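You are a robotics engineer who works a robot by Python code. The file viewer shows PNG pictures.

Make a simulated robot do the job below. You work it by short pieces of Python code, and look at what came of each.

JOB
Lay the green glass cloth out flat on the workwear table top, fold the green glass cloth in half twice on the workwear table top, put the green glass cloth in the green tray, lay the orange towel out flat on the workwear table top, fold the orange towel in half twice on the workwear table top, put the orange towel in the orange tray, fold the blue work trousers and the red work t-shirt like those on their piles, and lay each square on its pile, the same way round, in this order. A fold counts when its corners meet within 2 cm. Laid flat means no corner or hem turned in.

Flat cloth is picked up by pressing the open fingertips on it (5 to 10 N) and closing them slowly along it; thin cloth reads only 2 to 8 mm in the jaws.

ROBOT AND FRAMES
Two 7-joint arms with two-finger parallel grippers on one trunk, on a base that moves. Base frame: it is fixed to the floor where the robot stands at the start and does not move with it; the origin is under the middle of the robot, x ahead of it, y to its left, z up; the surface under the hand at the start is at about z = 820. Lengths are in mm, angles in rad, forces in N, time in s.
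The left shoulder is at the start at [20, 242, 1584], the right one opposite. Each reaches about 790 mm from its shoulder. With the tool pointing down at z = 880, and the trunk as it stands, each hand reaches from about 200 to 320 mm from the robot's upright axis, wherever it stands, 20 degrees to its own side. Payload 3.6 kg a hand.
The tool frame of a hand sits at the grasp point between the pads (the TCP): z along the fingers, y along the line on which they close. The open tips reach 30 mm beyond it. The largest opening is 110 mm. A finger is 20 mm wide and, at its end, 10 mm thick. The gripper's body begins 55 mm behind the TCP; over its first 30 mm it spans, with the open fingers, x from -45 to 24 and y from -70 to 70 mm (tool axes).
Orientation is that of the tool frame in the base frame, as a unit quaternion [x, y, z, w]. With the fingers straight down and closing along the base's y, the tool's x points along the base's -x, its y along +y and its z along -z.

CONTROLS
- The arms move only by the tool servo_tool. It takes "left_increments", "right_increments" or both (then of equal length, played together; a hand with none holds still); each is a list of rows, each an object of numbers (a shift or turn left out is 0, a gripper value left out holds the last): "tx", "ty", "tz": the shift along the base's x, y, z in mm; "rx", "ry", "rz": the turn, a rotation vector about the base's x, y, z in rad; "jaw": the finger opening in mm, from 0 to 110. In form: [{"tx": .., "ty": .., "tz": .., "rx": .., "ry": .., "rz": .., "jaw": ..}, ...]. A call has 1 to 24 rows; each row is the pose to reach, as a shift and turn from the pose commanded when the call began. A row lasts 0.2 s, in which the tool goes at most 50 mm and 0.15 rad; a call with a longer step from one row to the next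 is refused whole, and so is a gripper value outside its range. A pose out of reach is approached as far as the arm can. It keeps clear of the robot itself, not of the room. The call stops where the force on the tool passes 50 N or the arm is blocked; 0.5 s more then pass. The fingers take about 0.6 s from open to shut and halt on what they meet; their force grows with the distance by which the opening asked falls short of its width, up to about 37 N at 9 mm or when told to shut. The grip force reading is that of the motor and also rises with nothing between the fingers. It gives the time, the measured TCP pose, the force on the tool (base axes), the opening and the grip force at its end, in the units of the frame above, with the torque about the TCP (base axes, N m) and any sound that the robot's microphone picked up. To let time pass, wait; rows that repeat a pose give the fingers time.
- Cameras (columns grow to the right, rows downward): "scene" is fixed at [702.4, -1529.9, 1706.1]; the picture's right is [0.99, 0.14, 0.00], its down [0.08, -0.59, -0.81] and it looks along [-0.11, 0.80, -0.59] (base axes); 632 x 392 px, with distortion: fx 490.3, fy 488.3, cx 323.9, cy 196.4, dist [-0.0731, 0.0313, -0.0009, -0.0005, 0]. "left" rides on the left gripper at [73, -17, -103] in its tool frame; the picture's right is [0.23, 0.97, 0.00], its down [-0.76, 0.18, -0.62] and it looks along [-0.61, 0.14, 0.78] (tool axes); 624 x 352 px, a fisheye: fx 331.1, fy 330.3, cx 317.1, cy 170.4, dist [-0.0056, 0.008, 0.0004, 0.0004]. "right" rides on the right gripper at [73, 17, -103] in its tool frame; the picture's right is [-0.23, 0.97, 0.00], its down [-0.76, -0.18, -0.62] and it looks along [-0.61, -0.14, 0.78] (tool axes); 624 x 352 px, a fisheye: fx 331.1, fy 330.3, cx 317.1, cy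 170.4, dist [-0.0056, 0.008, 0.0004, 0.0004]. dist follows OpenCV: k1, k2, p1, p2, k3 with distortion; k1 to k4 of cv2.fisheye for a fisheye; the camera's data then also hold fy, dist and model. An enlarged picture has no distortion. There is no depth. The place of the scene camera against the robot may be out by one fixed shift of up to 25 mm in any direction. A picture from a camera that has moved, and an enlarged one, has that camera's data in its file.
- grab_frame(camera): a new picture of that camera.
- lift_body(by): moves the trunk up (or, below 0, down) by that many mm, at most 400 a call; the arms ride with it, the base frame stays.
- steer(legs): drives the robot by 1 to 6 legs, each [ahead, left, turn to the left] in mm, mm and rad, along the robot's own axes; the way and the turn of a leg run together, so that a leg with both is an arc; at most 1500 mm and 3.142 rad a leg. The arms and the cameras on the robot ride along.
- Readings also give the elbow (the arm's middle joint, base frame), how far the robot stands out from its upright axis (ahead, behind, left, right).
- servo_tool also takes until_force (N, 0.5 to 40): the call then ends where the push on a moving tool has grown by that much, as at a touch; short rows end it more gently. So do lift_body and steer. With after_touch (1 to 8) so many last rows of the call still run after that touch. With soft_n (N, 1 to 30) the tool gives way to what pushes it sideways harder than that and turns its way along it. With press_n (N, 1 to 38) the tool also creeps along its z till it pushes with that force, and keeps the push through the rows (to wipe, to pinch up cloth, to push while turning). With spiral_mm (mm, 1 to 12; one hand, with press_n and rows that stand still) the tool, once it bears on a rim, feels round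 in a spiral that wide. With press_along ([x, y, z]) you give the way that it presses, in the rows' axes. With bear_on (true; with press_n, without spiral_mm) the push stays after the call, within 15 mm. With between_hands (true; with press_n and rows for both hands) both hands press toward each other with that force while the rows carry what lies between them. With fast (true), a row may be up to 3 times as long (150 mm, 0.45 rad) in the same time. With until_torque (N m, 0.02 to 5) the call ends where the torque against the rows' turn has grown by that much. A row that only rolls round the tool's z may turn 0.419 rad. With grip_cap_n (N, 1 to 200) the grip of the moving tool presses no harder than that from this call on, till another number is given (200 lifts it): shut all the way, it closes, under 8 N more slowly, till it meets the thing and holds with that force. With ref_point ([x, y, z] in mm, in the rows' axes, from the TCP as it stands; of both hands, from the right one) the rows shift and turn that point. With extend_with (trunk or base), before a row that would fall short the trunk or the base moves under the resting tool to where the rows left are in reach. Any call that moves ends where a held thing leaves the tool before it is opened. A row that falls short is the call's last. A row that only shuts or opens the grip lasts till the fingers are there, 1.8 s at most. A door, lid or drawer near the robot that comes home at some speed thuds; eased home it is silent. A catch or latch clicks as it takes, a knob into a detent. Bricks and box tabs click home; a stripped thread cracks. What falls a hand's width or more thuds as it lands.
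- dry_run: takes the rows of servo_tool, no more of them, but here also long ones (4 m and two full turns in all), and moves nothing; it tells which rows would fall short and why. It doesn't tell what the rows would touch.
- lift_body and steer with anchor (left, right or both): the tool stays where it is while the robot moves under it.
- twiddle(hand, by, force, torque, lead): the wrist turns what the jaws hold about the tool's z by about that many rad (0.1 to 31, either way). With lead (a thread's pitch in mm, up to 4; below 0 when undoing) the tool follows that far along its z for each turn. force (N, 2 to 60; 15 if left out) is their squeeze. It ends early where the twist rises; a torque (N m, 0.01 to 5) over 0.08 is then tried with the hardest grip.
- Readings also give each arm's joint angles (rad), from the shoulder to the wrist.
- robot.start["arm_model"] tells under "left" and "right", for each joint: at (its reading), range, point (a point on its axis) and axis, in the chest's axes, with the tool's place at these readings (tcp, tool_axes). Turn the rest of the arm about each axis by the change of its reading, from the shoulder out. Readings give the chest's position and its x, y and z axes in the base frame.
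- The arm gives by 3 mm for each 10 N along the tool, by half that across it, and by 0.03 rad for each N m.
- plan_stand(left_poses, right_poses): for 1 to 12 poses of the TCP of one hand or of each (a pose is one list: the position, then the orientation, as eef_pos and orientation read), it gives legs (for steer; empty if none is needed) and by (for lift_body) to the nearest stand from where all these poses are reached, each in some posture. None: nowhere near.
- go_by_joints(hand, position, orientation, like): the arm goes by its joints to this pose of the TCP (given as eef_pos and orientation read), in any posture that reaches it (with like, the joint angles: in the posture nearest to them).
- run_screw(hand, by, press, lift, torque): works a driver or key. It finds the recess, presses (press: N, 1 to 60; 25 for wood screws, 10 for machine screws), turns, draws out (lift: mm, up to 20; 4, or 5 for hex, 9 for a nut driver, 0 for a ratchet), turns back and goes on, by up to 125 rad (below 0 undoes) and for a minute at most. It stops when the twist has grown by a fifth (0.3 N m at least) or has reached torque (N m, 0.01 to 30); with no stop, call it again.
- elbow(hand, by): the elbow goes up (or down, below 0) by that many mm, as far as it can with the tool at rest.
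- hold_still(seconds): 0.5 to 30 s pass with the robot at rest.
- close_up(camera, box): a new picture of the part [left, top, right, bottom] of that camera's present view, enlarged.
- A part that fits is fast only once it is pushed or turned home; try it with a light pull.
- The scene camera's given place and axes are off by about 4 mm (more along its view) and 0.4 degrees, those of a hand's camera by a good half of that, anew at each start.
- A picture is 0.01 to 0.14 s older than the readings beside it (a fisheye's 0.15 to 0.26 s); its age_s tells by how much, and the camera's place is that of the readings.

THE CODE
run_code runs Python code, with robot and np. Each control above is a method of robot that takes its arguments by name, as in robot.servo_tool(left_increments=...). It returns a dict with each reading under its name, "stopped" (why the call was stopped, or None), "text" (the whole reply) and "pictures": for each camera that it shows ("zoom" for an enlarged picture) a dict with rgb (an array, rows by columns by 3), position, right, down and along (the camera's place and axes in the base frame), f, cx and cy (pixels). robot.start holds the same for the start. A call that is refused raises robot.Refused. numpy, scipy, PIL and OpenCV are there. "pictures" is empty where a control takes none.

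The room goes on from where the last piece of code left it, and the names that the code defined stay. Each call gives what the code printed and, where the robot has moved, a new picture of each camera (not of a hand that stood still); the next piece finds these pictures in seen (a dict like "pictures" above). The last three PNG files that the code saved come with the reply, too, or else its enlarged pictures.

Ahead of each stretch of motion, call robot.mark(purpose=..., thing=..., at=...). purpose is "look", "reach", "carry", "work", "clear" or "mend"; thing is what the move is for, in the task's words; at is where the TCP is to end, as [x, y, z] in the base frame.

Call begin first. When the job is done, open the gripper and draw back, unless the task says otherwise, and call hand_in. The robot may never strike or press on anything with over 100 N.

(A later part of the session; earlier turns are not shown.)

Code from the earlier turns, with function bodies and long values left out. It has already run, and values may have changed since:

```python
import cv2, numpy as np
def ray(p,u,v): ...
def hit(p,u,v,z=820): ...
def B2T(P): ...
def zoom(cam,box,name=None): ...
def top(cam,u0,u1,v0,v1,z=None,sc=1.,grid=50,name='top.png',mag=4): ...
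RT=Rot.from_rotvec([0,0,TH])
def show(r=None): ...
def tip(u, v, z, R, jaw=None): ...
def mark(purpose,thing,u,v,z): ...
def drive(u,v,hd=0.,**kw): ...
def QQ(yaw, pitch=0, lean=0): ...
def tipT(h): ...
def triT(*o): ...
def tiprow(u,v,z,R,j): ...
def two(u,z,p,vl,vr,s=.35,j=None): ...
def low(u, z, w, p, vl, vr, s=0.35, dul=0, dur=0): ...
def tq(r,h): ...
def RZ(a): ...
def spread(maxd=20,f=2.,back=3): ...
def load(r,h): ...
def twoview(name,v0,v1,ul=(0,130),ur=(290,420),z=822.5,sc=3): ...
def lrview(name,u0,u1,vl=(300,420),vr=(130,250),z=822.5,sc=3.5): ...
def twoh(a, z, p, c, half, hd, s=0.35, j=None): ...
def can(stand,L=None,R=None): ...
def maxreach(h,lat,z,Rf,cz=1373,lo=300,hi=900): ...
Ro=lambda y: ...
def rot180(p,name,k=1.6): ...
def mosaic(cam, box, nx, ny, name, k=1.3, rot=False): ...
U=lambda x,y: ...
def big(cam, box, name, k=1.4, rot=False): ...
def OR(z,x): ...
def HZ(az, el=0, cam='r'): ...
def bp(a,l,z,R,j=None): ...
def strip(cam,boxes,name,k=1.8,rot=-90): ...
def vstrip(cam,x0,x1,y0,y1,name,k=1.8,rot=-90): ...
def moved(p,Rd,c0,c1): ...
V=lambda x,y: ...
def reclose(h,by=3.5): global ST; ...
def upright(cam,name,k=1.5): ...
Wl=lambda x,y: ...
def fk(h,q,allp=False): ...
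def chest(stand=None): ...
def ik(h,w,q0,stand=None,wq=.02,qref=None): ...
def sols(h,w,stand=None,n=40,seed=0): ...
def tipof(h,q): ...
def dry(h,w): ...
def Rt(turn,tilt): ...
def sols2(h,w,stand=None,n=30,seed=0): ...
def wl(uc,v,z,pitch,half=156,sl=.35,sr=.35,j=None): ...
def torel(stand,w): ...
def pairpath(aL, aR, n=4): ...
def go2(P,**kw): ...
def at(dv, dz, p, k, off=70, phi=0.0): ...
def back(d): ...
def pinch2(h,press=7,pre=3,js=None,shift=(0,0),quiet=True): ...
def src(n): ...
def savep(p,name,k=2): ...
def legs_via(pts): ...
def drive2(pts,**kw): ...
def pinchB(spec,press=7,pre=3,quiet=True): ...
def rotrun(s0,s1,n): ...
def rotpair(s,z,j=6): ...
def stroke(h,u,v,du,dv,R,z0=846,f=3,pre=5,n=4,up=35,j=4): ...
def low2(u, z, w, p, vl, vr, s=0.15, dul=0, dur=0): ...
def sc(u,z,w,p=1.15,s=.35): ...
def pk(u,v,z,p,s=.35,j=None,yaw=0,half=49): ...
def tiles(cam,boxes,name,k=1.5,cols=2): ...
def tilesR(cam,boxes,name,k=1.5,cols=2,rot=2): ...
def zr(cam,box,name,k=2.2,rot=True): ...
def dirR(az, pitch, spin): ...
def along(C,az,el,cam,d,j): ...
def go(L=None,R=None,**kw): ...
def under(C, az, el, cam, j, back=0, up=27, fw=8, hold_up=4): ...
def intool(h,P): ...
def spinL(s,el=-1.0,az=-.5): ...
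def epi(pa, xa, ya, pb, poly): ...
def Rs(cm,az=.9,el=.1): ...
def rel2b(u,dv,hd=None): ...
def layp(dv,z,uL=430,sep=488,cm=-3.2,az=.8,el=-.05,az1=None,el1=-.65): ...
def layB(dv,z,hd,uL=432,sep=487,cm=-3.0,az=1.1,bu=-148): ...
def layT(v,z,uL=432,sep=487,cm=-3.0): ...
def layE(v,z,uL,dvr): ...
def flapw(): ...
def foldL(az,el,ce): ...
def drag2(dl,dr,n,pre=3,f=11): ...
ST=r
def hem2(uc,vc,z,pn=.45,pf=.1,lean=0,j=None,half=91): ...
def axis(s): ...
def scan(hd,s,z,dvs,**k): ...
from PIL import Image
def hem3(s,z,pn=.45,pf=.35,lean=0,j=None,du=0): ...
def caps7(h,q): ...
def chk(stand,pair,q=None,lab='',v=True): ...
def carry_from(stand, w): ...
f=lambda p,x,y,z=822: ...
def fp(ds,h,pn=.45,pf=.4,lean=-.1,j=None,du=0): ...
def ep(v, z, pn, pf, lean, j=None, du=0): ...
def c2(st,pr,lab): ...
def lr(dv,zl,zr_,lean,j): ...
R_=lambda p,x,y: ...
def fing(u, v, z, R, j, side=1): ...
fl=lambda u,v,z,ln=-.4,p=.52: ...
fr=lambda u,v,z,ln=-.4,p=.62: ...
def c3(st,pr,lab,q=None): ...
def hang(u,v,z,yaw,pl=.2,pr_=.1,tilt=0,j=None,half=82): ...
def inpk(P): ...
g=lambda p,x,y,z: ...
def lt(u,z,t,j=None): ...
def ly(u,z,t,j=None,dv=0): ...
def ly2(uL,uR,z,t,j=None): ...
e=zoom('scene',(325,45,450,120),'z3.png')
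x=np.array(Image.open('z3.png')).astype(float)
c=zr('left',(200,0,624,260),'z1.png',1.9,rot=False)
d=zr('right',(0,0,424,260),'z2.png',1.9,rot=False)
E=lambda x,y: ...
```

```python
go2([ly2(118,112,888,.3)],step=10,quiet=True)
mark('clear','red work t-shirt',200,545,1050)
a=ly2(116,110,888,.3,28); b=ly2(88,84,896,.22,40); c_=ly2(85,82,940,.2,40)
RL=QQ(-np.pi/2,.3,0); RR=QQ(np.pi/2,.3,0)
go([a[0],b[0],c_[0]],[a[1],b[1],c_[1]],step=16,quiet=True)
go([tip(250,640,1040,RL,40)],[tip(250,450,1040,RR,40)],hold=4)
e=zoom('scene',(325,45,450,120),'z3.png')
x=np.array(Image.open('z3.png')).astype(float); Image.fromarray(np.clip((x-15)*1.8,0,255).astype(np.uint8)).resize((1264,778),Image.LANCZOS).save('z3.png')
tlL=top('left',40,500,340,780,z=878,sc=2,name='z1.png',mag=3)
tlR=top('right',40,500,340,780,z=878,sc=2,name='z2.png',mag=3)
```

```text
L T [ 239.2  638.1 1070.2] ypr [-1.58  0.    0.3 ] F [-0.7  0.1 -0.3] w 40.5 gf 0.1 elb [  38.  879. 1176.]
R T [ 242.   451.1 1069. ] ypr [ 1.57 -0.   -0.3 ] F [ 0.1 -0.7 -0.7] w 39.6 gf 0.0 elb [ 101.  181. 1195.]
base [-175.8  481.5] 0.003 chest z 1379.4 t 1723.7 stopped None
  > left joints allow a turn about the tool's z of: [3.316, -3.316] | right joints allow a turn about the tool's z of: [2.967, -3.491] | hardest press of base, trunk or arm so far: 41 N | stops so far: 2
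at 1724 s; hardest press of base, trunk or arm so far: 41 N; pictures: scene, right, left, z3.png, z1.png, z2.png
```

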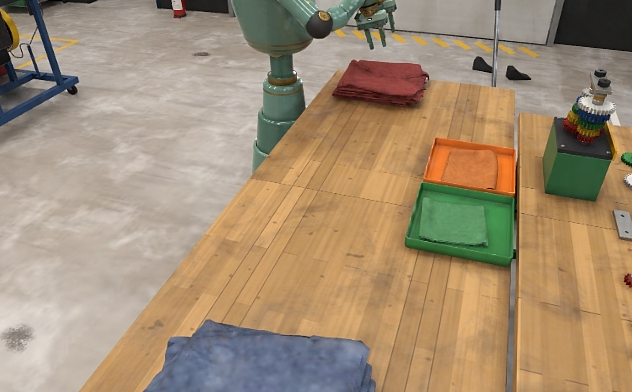

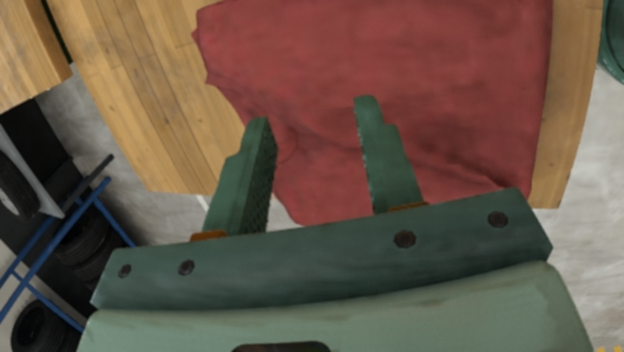

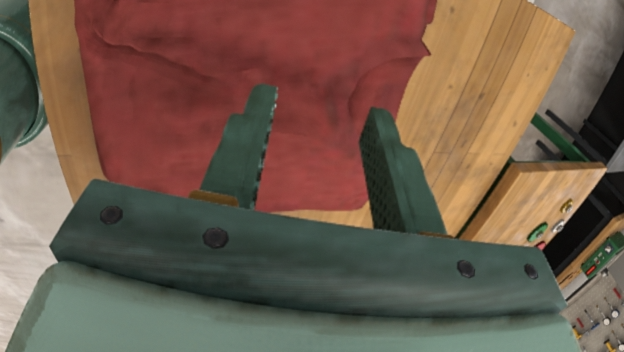

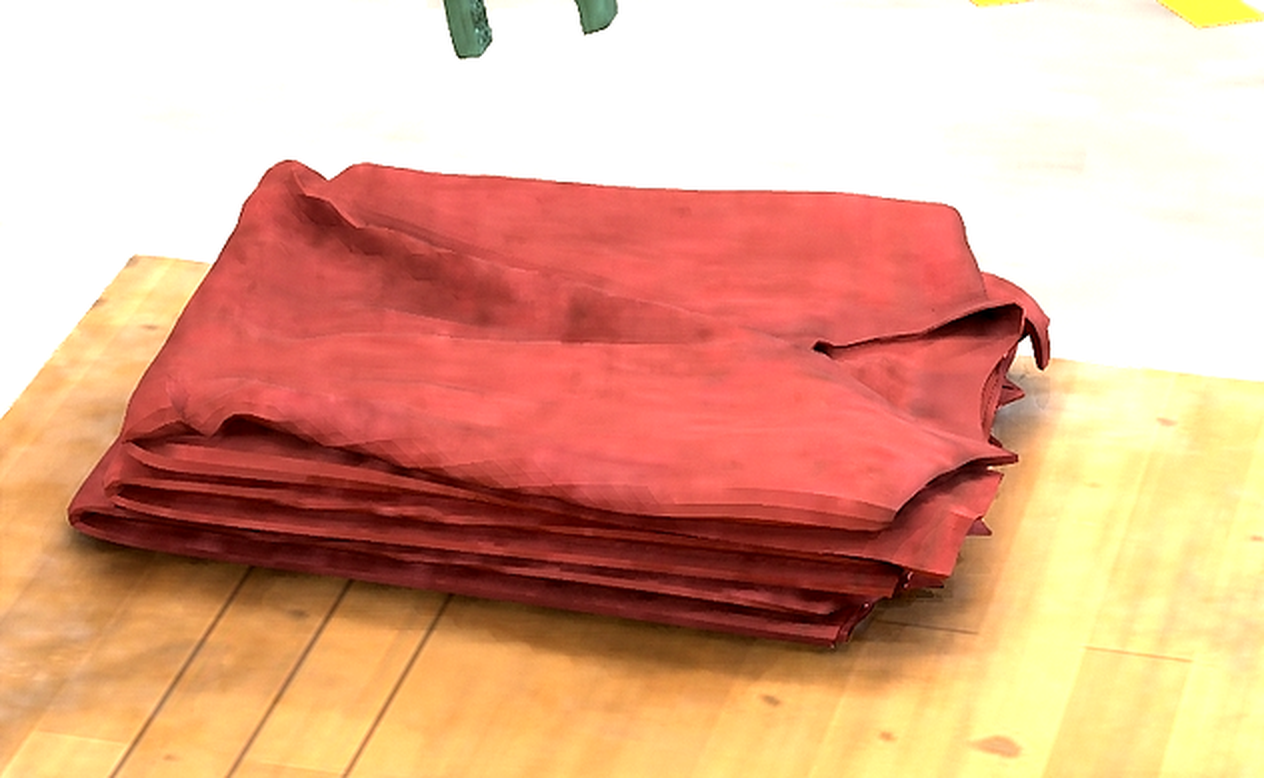

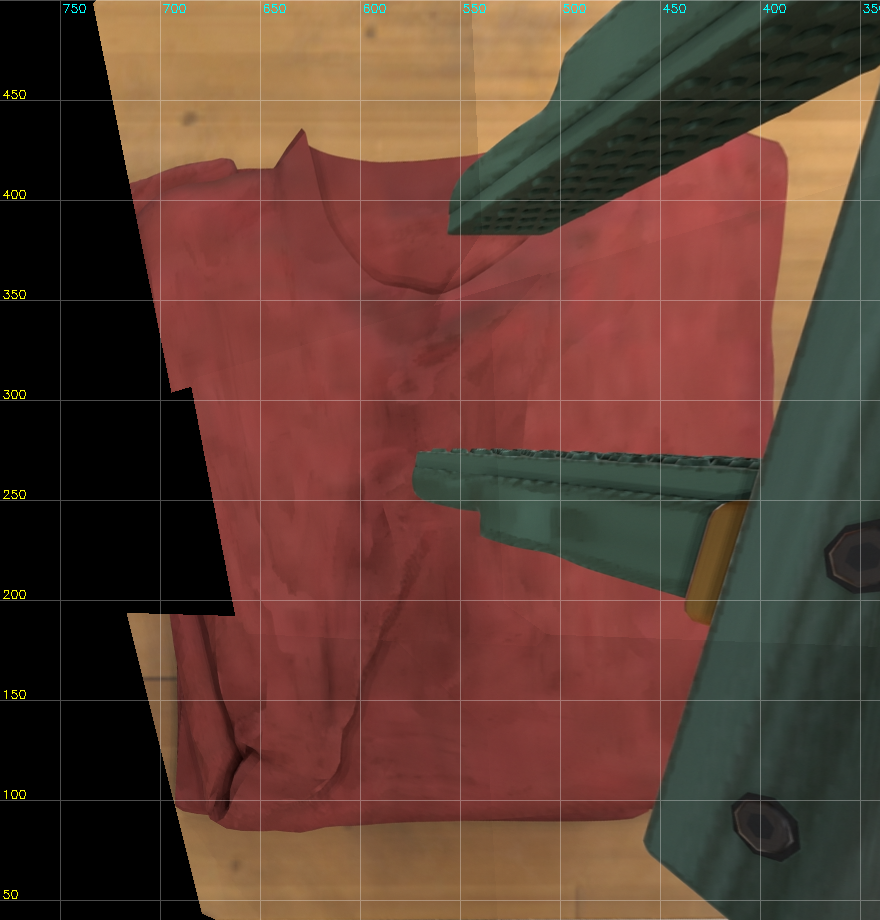

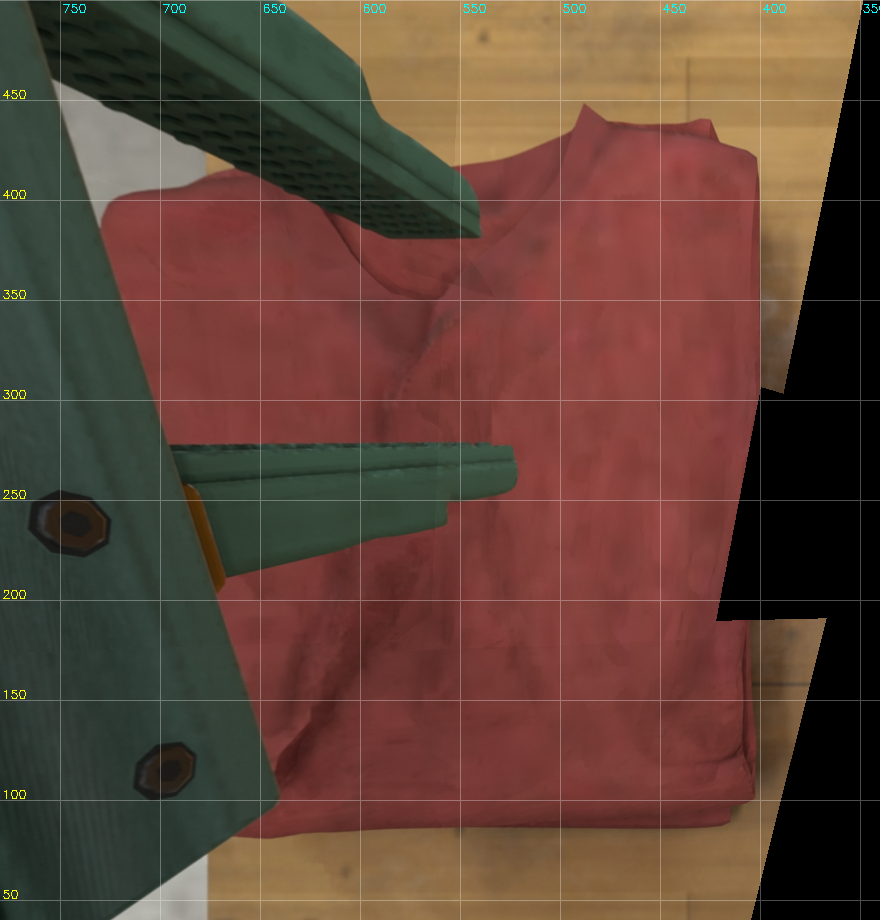

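```python
def sw(u,z,p,j,vL=618,vR=458,uL=None,zL=None):
    # lower finger's pad tip edge at (u,v,z); p: tips pitched away
    out=[]
    for yaw,v,side,uu,zz in((-np.pi/2,vL,-1,u if uL is None else uL,z if zL is None else zL),(np.pi/2,vR,1,u,z)):
        out.append(fing(uu,v,zz,QQ(yaw,p,0),j,side))
    return tuple(out)
pr=sw(112,864,1.0,42); print([B2T(w[0]).round() for w in pr])
q0={h:np.array(ST[h+'_joint angles']) for h in('left','right')}
for S in[(-300,520,0,1380),(-340,535,0,1380)]:
    q=c3(S,sw(55,866,1.0,42),'pre'); q=c3(S,pr,'in',q); print(can(S,[sw(55,930,1.,42)[0],sw(55,866,1.,42)[0],pr[0]],[sw(55,930,1.,42)[1],sw(55,866,1.,42)[1],pr[1]]))
e=zoom('scene',(328,62,372,105),'z3.png')
x=np.array(Image.open('z3.png')).astype(float); Image.fromarray(np.clip((x-15)*1.9,0,255).astype(np.uint8)).resize((1264,778),Image.LANCZOS).save('z3.png')
```

```text
[array([ 98., 618., 898.]), array([ 98., 458., 898.])]
pre l [ 0.56  0.47 -1.78  1.72 -0.03 -1.66  0.82] e0 sc41 | r [ 0.73  0.31 -2.    1.66  0.19 -1.8   1.03] e0 sc35 |  mut 64
      elbows [ 170.  357. -249.] [ 214. -312. -235.]
in l [ 0.67  0.43 -1.77  1.6   0.01 -1.5   0.77] e0 sc45 | r [ 0.82  0.28 -2.    1.53  0.2  -1.62  0.97] e0 sc45 |  mut 64
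      elbows [ 198.  346. -235.] [ 237. -302. -217.]
True
pre l [ 0.61  0.41 -1.74  1.62 -0.   -1.56  0.76] e0 sc43 | r [ 0.78  0.35 -1.96  1.61  0.16 -1.65  0.96] e0 sc43 |  mut 64
      elbows [ 187.  339. -246.] [ 224. -322. -223.]
in l [ 0.71  0.36 -1.74  1.46  0.03 -1.4   0.71] e0 sc47 | r [ 0.86  0.3  -1.97  1.45  0.17 -1.47  0.9 ] e0 sc47 |  mut 64
      elbows [ 213.  324. -232.] [ 245. -308. -207.]
True
at 1724 s; hardest press of base, trunk or arm so far: 41 N; pictures: scene, z3.png
```

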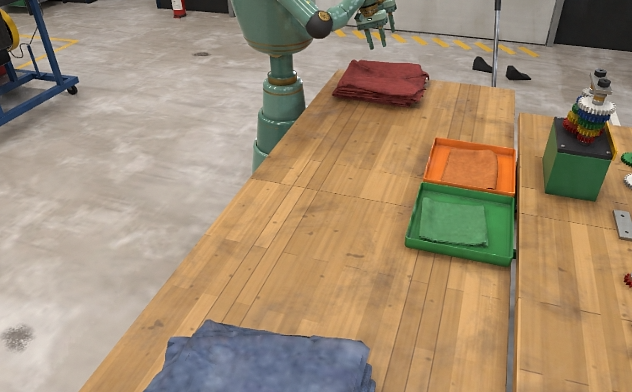

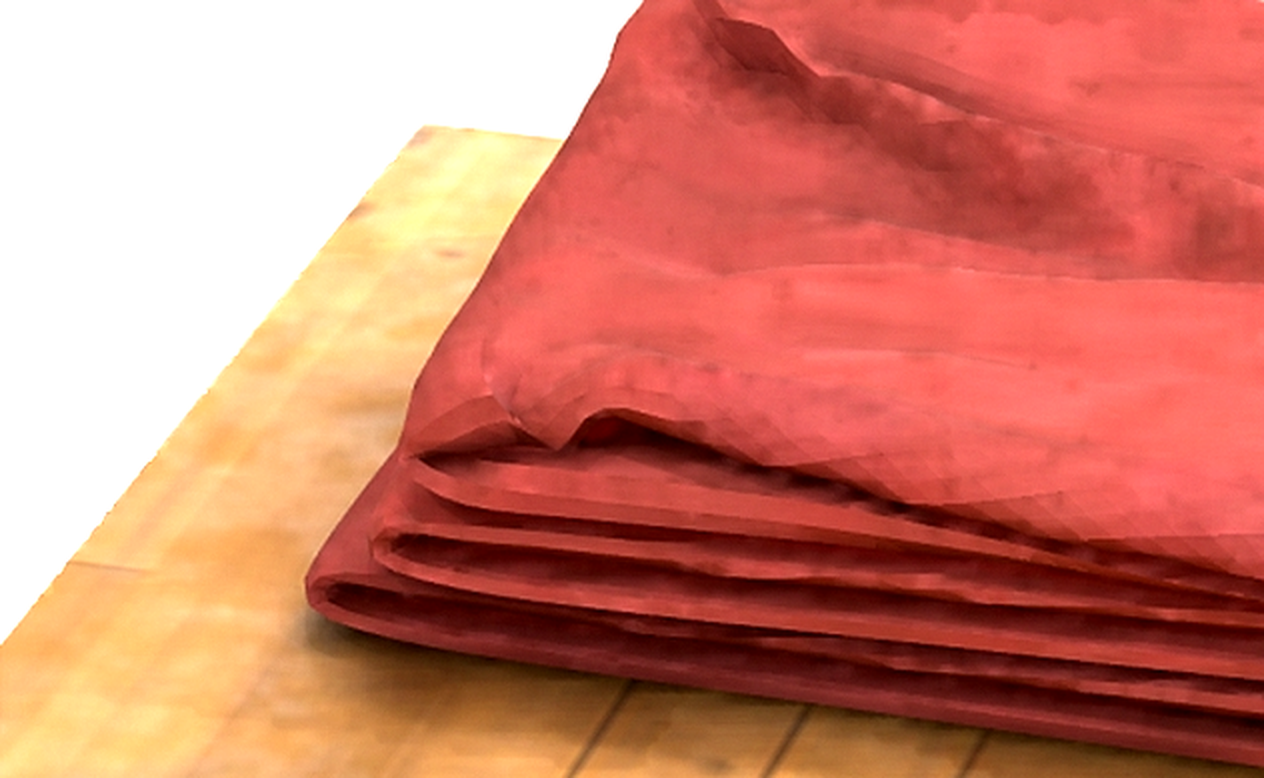

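```python
mark('mend','red work t-shirt',98,538,898)
drive(-310,520,0)
a=sw(55,930,.9,42); b=sw(66,868,1.0,42)
go2([a,b],hold=4)
c=zr('left',(230,20,430,200),'z1.png',2.,rot=False); d=zr('right',(220,20,420,200),'z2.png',2.,rot=False)
e=zoom('scene',(318,55,372,105),'z3.png')
x=np.array(Image.open('z3.png')).astype(float); Image.fromarray(np.clip((x-15)*1.9,0,255).astype(np.uint8)).resize((1264,778),Image.LANCZOS).save('z3.png')
```

```text
L T [ 104.5  677.1 1070.2] ypr [-1.58 -0.    0.3 ] F [ 0.6 -0.8  0.2] w 40.5 gf 0.1 elb [ -91.  916. 1180.]
R T [ 107.6  488.5 1069.4] ypr [ 1.57  0.   -0.3 ] F [-0.5  0.1  1.2] w 39.6 gf 0.2 elb [ -30.  218. 1195.]
base [-308.5  521.6] -0.002 chest z 1381.2 t 1725.4 stopped None
  > hardest press of base, trunk or arm so far: 41 N | stops so far: 2
L T [ 52.7 616.3 902.3] ypr [-1.57 -0.    1.  ] F [ 0.1  0.  -0.6] w 41.4 gf 0.1 elb [-162.  882. 1112.]
R T [ 55.8 456.5 903.3] ypr [ 1.57 -0.   -0.99] F [-0.6 -1.3  0.1] w 41.5 gf 0.1 elb [-108.  194. 1128.]
base [-308.1  521.5] -0.002 chest z 1380.4 t 1727.7 stopped None
  > left joints allow a turn about the tool's z of: [4.538, -3.491] | right joints allow a turn about the tool's z of: [3.316, -4.538] | hardest press of base, trunk or arm so far: 41 N | stops so far: 2
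at 1728 s; hardest press of base, trunk or arm so far: 41 N; pictures: scene, right, left, z1.png, z2.png, z3.png
```

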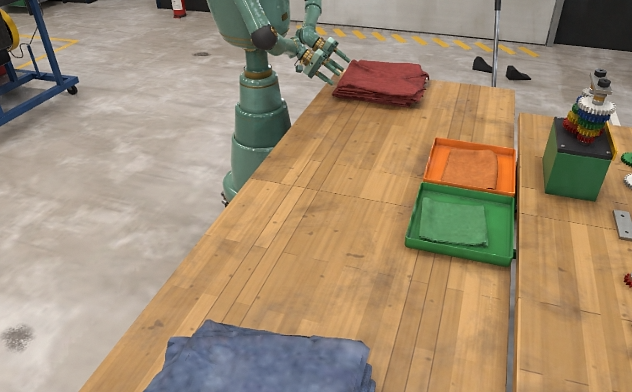

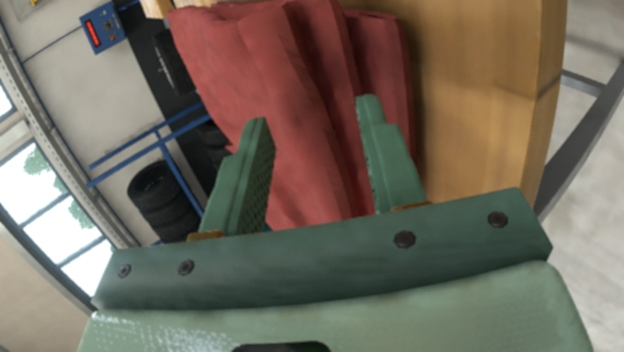

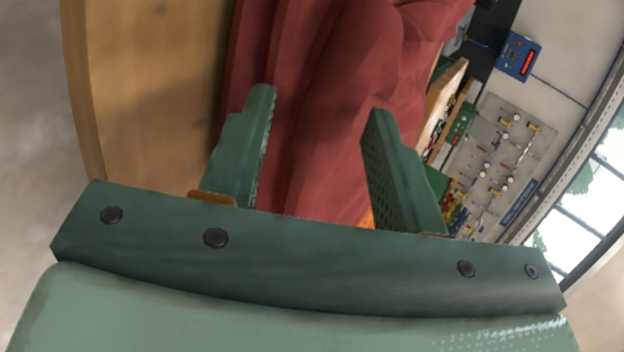

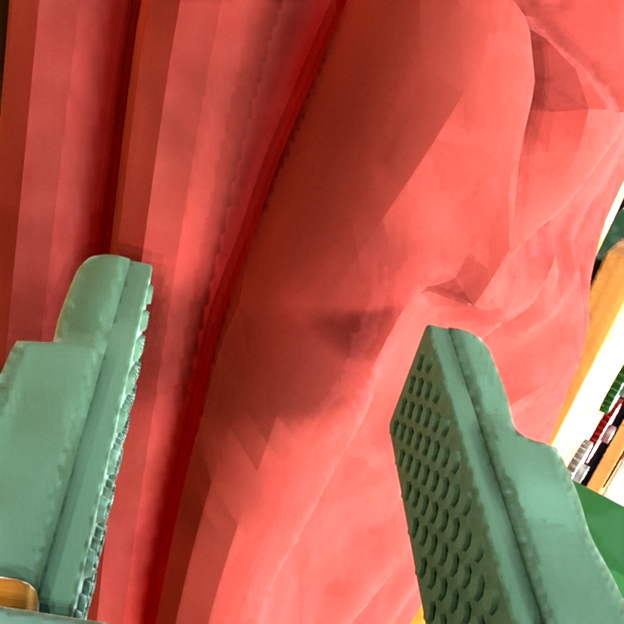

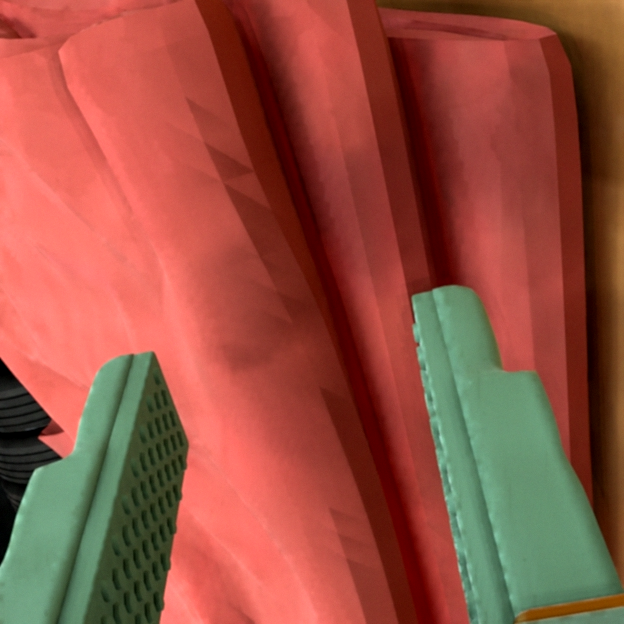

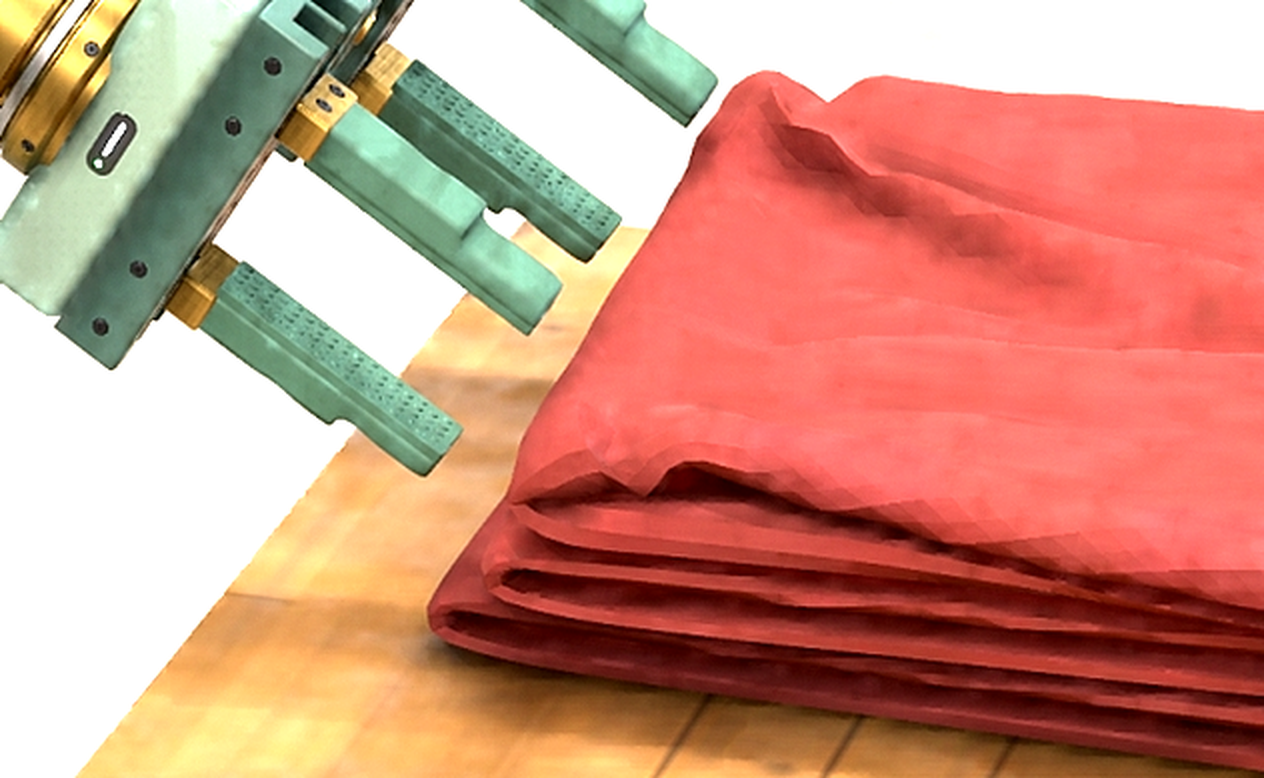

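```python
def atu(p,x,y,u):
    o=B2T(np.array(p['position'])); dd=RT.inv().apply(ray(p,x,y)); return (o+dd*(u-o[0])/dd[0]).round(1)
for u in(92,100,108):
    print(u,'L gap',[atu(c,x,y,u) for x,y in[(335,15),(255,215),(200,380),(152,620)]],'L lower top-of-front',atu(c,175,200,u))
    print(u,'R gap',[atu(d,x,y,u) for x,y in[(240,40),(300,210),(360,400),(420,610)]])
print('L top',[atu(c,x,y,105) for x,y in[(530,60),(510,240),(400,320)]],'R top',[atu(d,x,y,105) for x,y in[(62,50),(150,250),(200,450)]])
print(triT((e,515/2,505/2),(d,215,0)),triT((e,432/2,605/2),(d,565,45)))
```

```text
92 L gap [array([ 92. , 663.7, 873.3]), array([ 92. , 631.6, 867.8]), array([ 92. , 597.5, 864.1]), array([ 92. , 532.4, 864.9])] L lower top-of-front [ 92.  627.8 851.8]
92 R gap [array([ 92. , 409.6, 874.2]), array([ 92. , 437.5, 870.9]), array([ 92. , 477.9, 867.6]), array([ 92. , 540.1, 864.1])]
100 L gap [array([100. , 662.2, 869.3]), array([100. , 628.2, 863.4]), array([100. , 592. , 859.5]), array([100. , 522.9, 860.3])] L lower top-of-front [100.  624.2 846.4]
100 R gap [array([100. , 411.4, 870.2]), array([100. , 440.9, 866.7]), array([100. , 483.7, 863.2]), array([100. , 549.5, 859.5])]
108 L gap [array([108. , 660.7, 865.2]), array([108. , 624.8, 859. ]), array([108. , 586.5, 854.8]), array([108. , 513.5, 855.7])] L lower top-of-front [108.  620.5 841. ]
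108 R gap [array([108. , 413.1, 866.1]), array([108. , 444.3, 862.5]), array([108. , 489.4, 858.8]), array([108. , 558.9, 854.9])]
L top [array([105. , 664.8, 898.9]), array([105. , 640.4, 906.1]), array([105. , 620.1, 893.3])] R top [array([105. , 404.8, 896.8]), array([105. , 438. , 894.1]), array([105. , 478.8, 897.9])]
(array([100.2, 405.4, 873.8]), array([1.2, 1.2])) (array([ 70.6, 423.4, 833. ]), array([2.2, 2.2]))
at 1728 s; hardest press of base, trunk or arm so far: 41 N; pictures: none, as the robot has not moved
```

```python
go2([sw(86,866,1.0,50,617,457),sw(102,865,1.0,50,617,457),sw(120,864,1.0,50,617,457)],step=10,hold=2,quiet=True)
c0=zr('left',(230,20,430,200),'z4.png',2.,rot=False); d0=zr('right',(220,20,420,200),'z5.png',2.,rot=False)
Image.fromarray(np.hstack([np.array(Image.open('z4.png')),np.array(Image.open('z5.png'))])).save('z1.png')
e=zoom('scene',(318,55,382,105),'z3.png')
x=np.array(Image.open('z3.png')).astype(float); Image.fromarray(np.clip((x-15)*1.9,0,255).astype(np.uint8)).resize((1264,778),Image.LANCZOS).save('z3.png')
import os; os.remove('z4.png'); os.remove('z5.png'); show()
```

```text
L T [106.3 614.3 902.5] ypr [-1.57 -0.01  0.99] F [-3.1  1.6  4. ] w 50.1 gf 0.1 elb [-134.  864. 1120.]
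R T [108.7 457.4 901.7] ypr [ 1.58 -0.   -1.  ] F [-0.3 -0.8 -0.4] w 49.8 gf 0.0 elb [ -84.  206. 1146.]
base [-308.1  521.5] -0.002 chest z 1378.8 t 1729.6 stopped None
  > left joints allow a turn about the tool's z of: [4.363, -3.491] | right joints allow a turn about the tool's z of: [3.316, -4.363] | hardest press of base, trunk or arm so far: 41 N | stops so far: 2
at 1730 s; hardest press of base, trunk or arm so far: 41 N; pictures: scene, right, left, z1.png, z3.png
```

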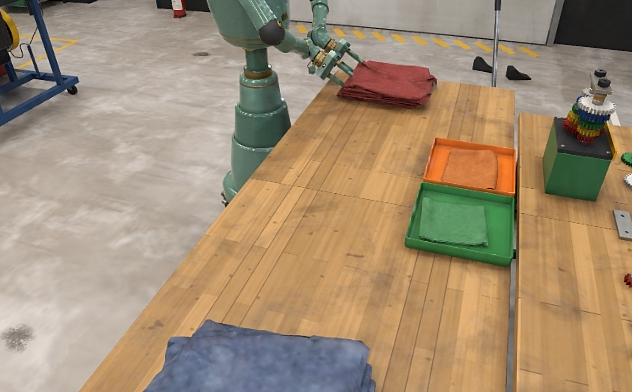

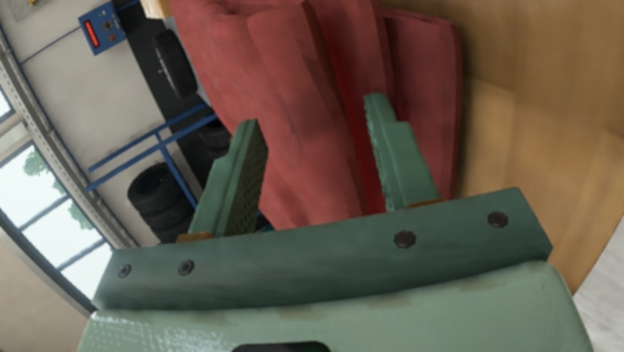

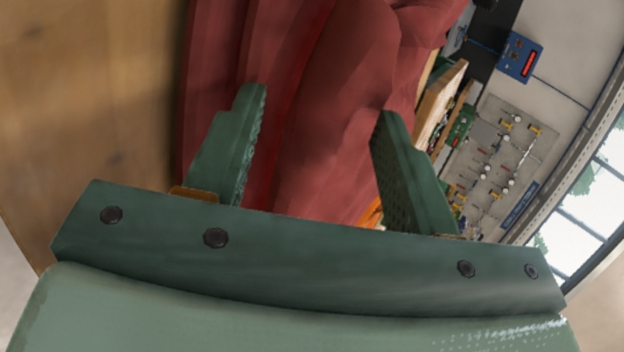

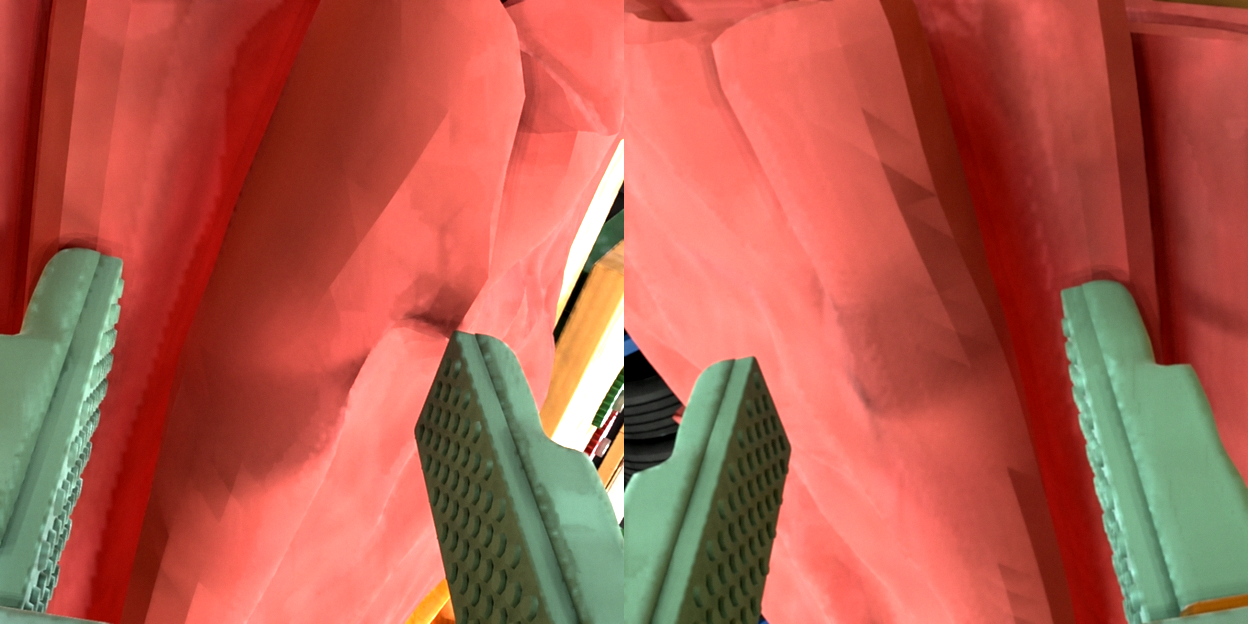

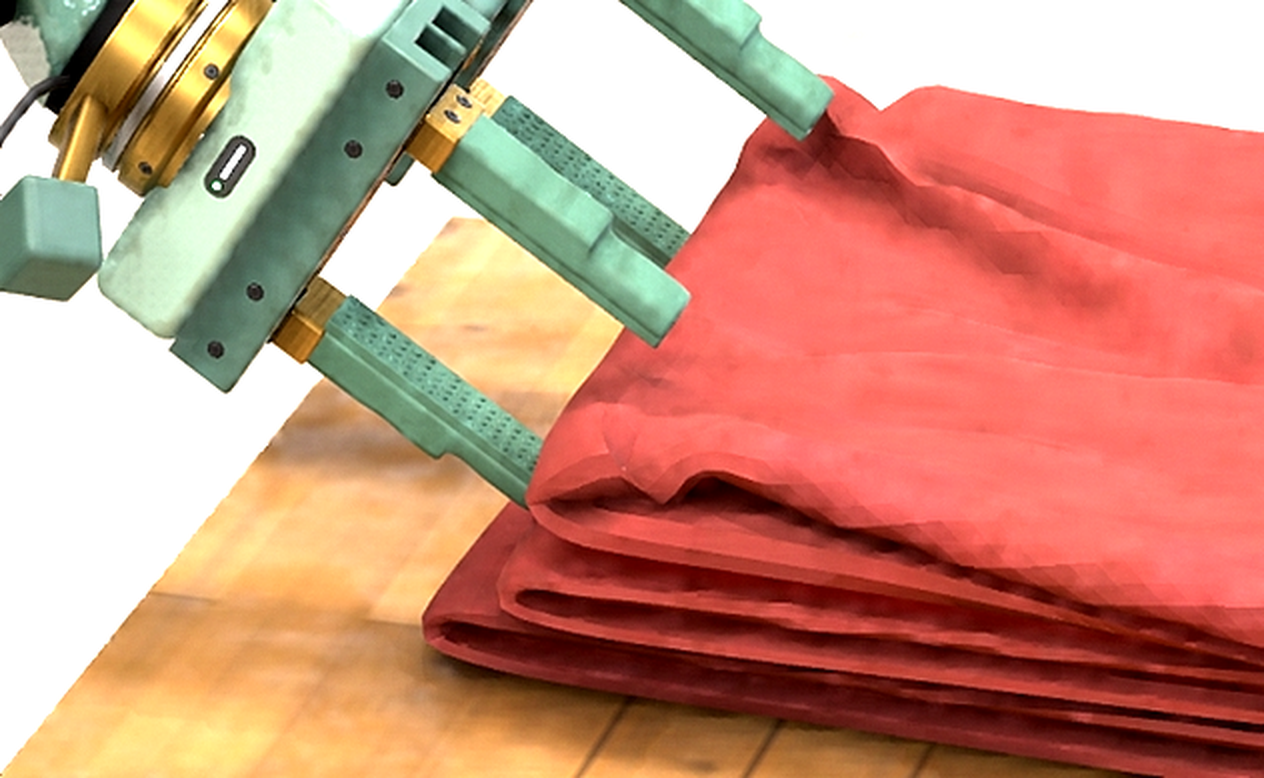

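```python
mark('mend','red work t-shirt',60,538,1000)
RL=QQ(-np.pi/2,.3,0); RR=QQ(np.pi/2,.3,0)
a=sw(100,875,1.0,50,617,457); b=sw(70,930,.85,48,617,457)
go([a[0],b[0],tip(0,640,975,RL,47)],[a[1],b[1],tip(0,480,975,RR,47)],step=30,hold=2)
e=zoom('scene',(325,45,450,120),'z3.png')
x=np.array(Image.open('z3.png')).astype(float); Image.fromarray(np.clip((x-15)*1.8,0,255).astype(np.uint8)).resize((1264,778),Image.LANCZOS).save('z3.png')
tl=top('scene',40,520,340,760,z=826,sc=2,name='z2.png')
```

```text
L T [  -9.3  639.1 1003.3] ypr [-1.58 -0.    0.3 ] F [ 0.4 -0.3  0.6] w 47.5 gf 0.1 elb [-161.  904. 1126.]
R T [  -6.1  481.3 1003.4] ypr [ 1.58  0.   -0.3 ] F [-0.2  0.4  0.2] w 47.2 gf 0.0 elb [ -91.  196. 1144.]
base [-308.1  521.5] -0.002 chest z 1380.8 t 1731.9 stopped None
  > left joints allow a turn about the tool's z of: [4.189, -2.793] | right joints allow a turn about the tool's z of: [2.967, -4.014] | hardest press of base, trunk or arm so far: 41 N | stops so far: 2
at 1732 s; hardest press of base, trunk or arm so far: 41 N; pictures: scene, right, left, z3.png, z2.png
```

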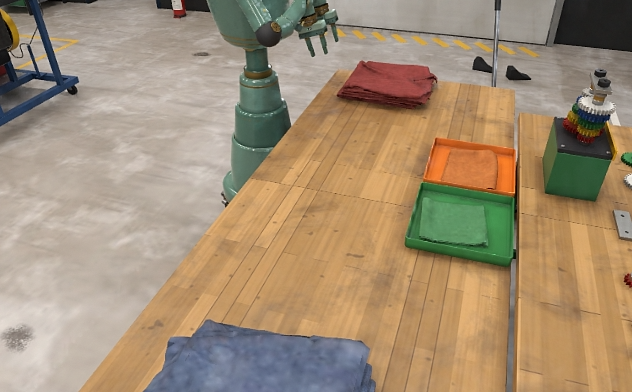

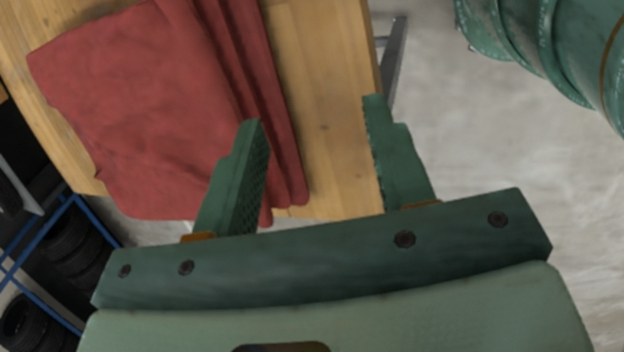

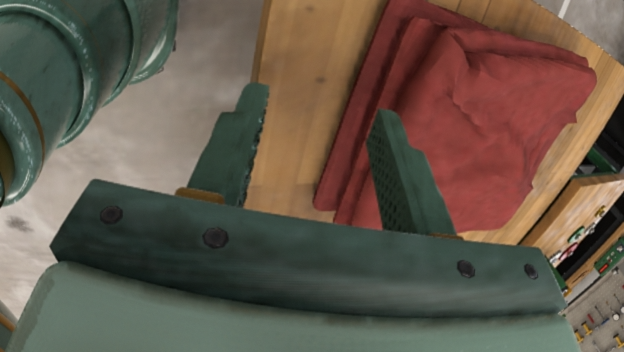

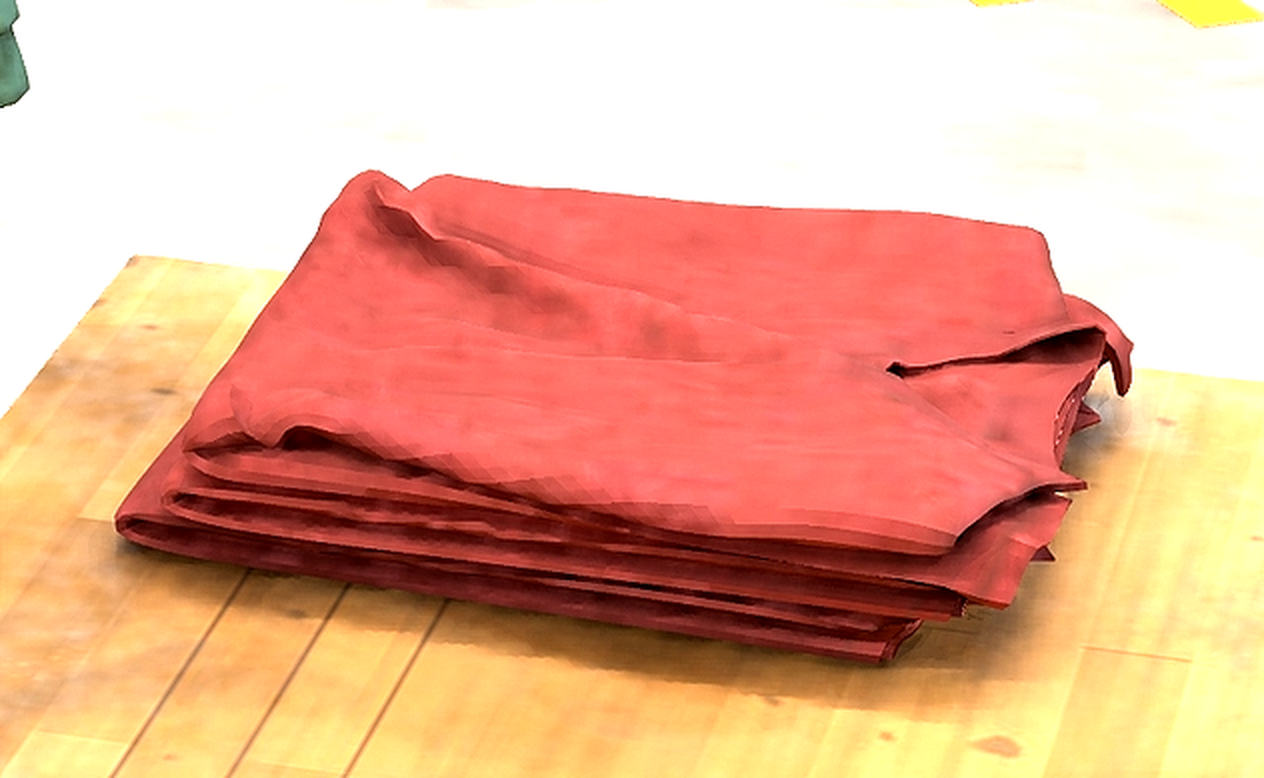

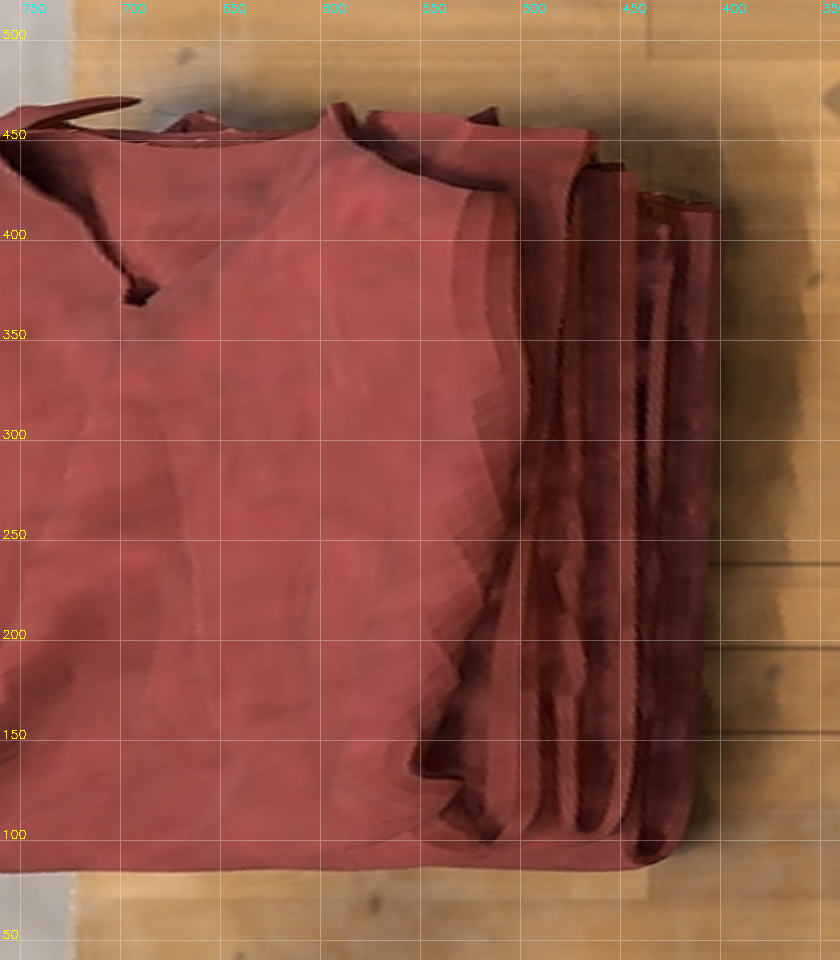

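```python
H=lambda x,y,z:B2T(hit(e,x/2,y/2,z)).round(1)
for lab,b4,af,z in[('bottom near-right',(70,517),(116,522),832),('bottom far-right',(838,648),(884,661),822),('V',(816,346),(890,369),880),('neckR',(1017,460),(1087,486),876),('left fold',(290,161),(373,171),905),('shL',(958,207),(1043,233),890)]:
    print(lab,H(*b4,z),H(*af,z),(H(*af,z)-H(*b4,z))[:2])
```

```text
bottom near-right [ 72.1 421.6 832. ] [ 91.8 422.5 832. ] [19.7  0.9]
bottom far-right [395.6 413.9 822. ] [415.1 407.7 822. ] [19.5 -6.2]
V [351.8 574.4 880. ] [385.5 559.2 880. ] [ 33.7 -15.2]
neckR [448.7 492.  876. ] [479. 475. 876.] [ 30.3 -17. ]
left fold [101.2 652.6 905. ] [139.3 651.4 905. ] [38.1 -1.2]
shL [386.3 722.3 890. ] [426.4 702.5 890. ] [ 40.1 -19.8]
at 1732 s; hardest press of base, trunk or arm so far: 41 N; pictures: none, as the robot has not moved
```

```python
mark('mend','red work t-shirt',135,537,900)
drive(-168,484,0)
RL=QQ(-np.pi/2,.08,0); RR=QQ(np.pi/2,.08,0)
go([tip(135,617,930,RL,48)],[tip(132,457,930,RR,48)],step=25,hold=4)
c=zr('left',(200,0,440,170),'z1.png',1.7,rot=False); d=zr('right',(200,0,440,170),'z2.png',1.7,rot=False)
e=zoom('scene',(325,45,385,110),'z3.png')
x=np.array(Image.open('z3.png')).astype(float); Image.fromarray(np.clip((x-15)*1.8,0,255).astype(np.uint8)).resize((1264,778),Image.LANCZOS).save('z3.png')
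```

```text
L T [ 125.5  602.2 1004.2] ypr [-1.57 -0.    0.3 ] F [0.4 0.4 0.1] w 47.5 gf 0.0 elb [ -26.  868. 1127.]
R T [ 126.5  445.3 1003.3] ypr [ 1.58  0.01 -0.3 ] F [0.4 0.6 0.4] w 47.2 gf 0.2 elb [  44.  161. 1143.]
base [-174.8  487.4] 0.006 chest z 1381.2 t 1734.0 stopped None
  > hardest press of base, trunk or arm so far: 41 N | stops so far: 2
L T [133.8 617.2 958.2] ypr [-1.57  0.    0.08] F [0.4 0.4 0.6] w 47.5 gf 0.1 elb [ -23.  872. 1131.]
R T [130.9 456.  959.8] ypr [ 1.57  0.   -0.08] F [ 0.3 -0.4 -0.4] w 47.2 gf 0.1 elb [  48.  175. 1141.]
base [-174.9  487.5] 0.006 chest z 1380.6 t 1735.5 stopped None
  > left joints allow a turn about the tool's z of: [3.316, -3.316] | right joints allow a turn about the tool's z of: [2.967, -3.665] | hardest press of base, trunk or arm so far: 41 N | stops so far: 2
at 1736 s; hardest press of base, trunk or arm so far: 41 N; pictures: scene, right, left, z1.png, z2.png, z3.png
```

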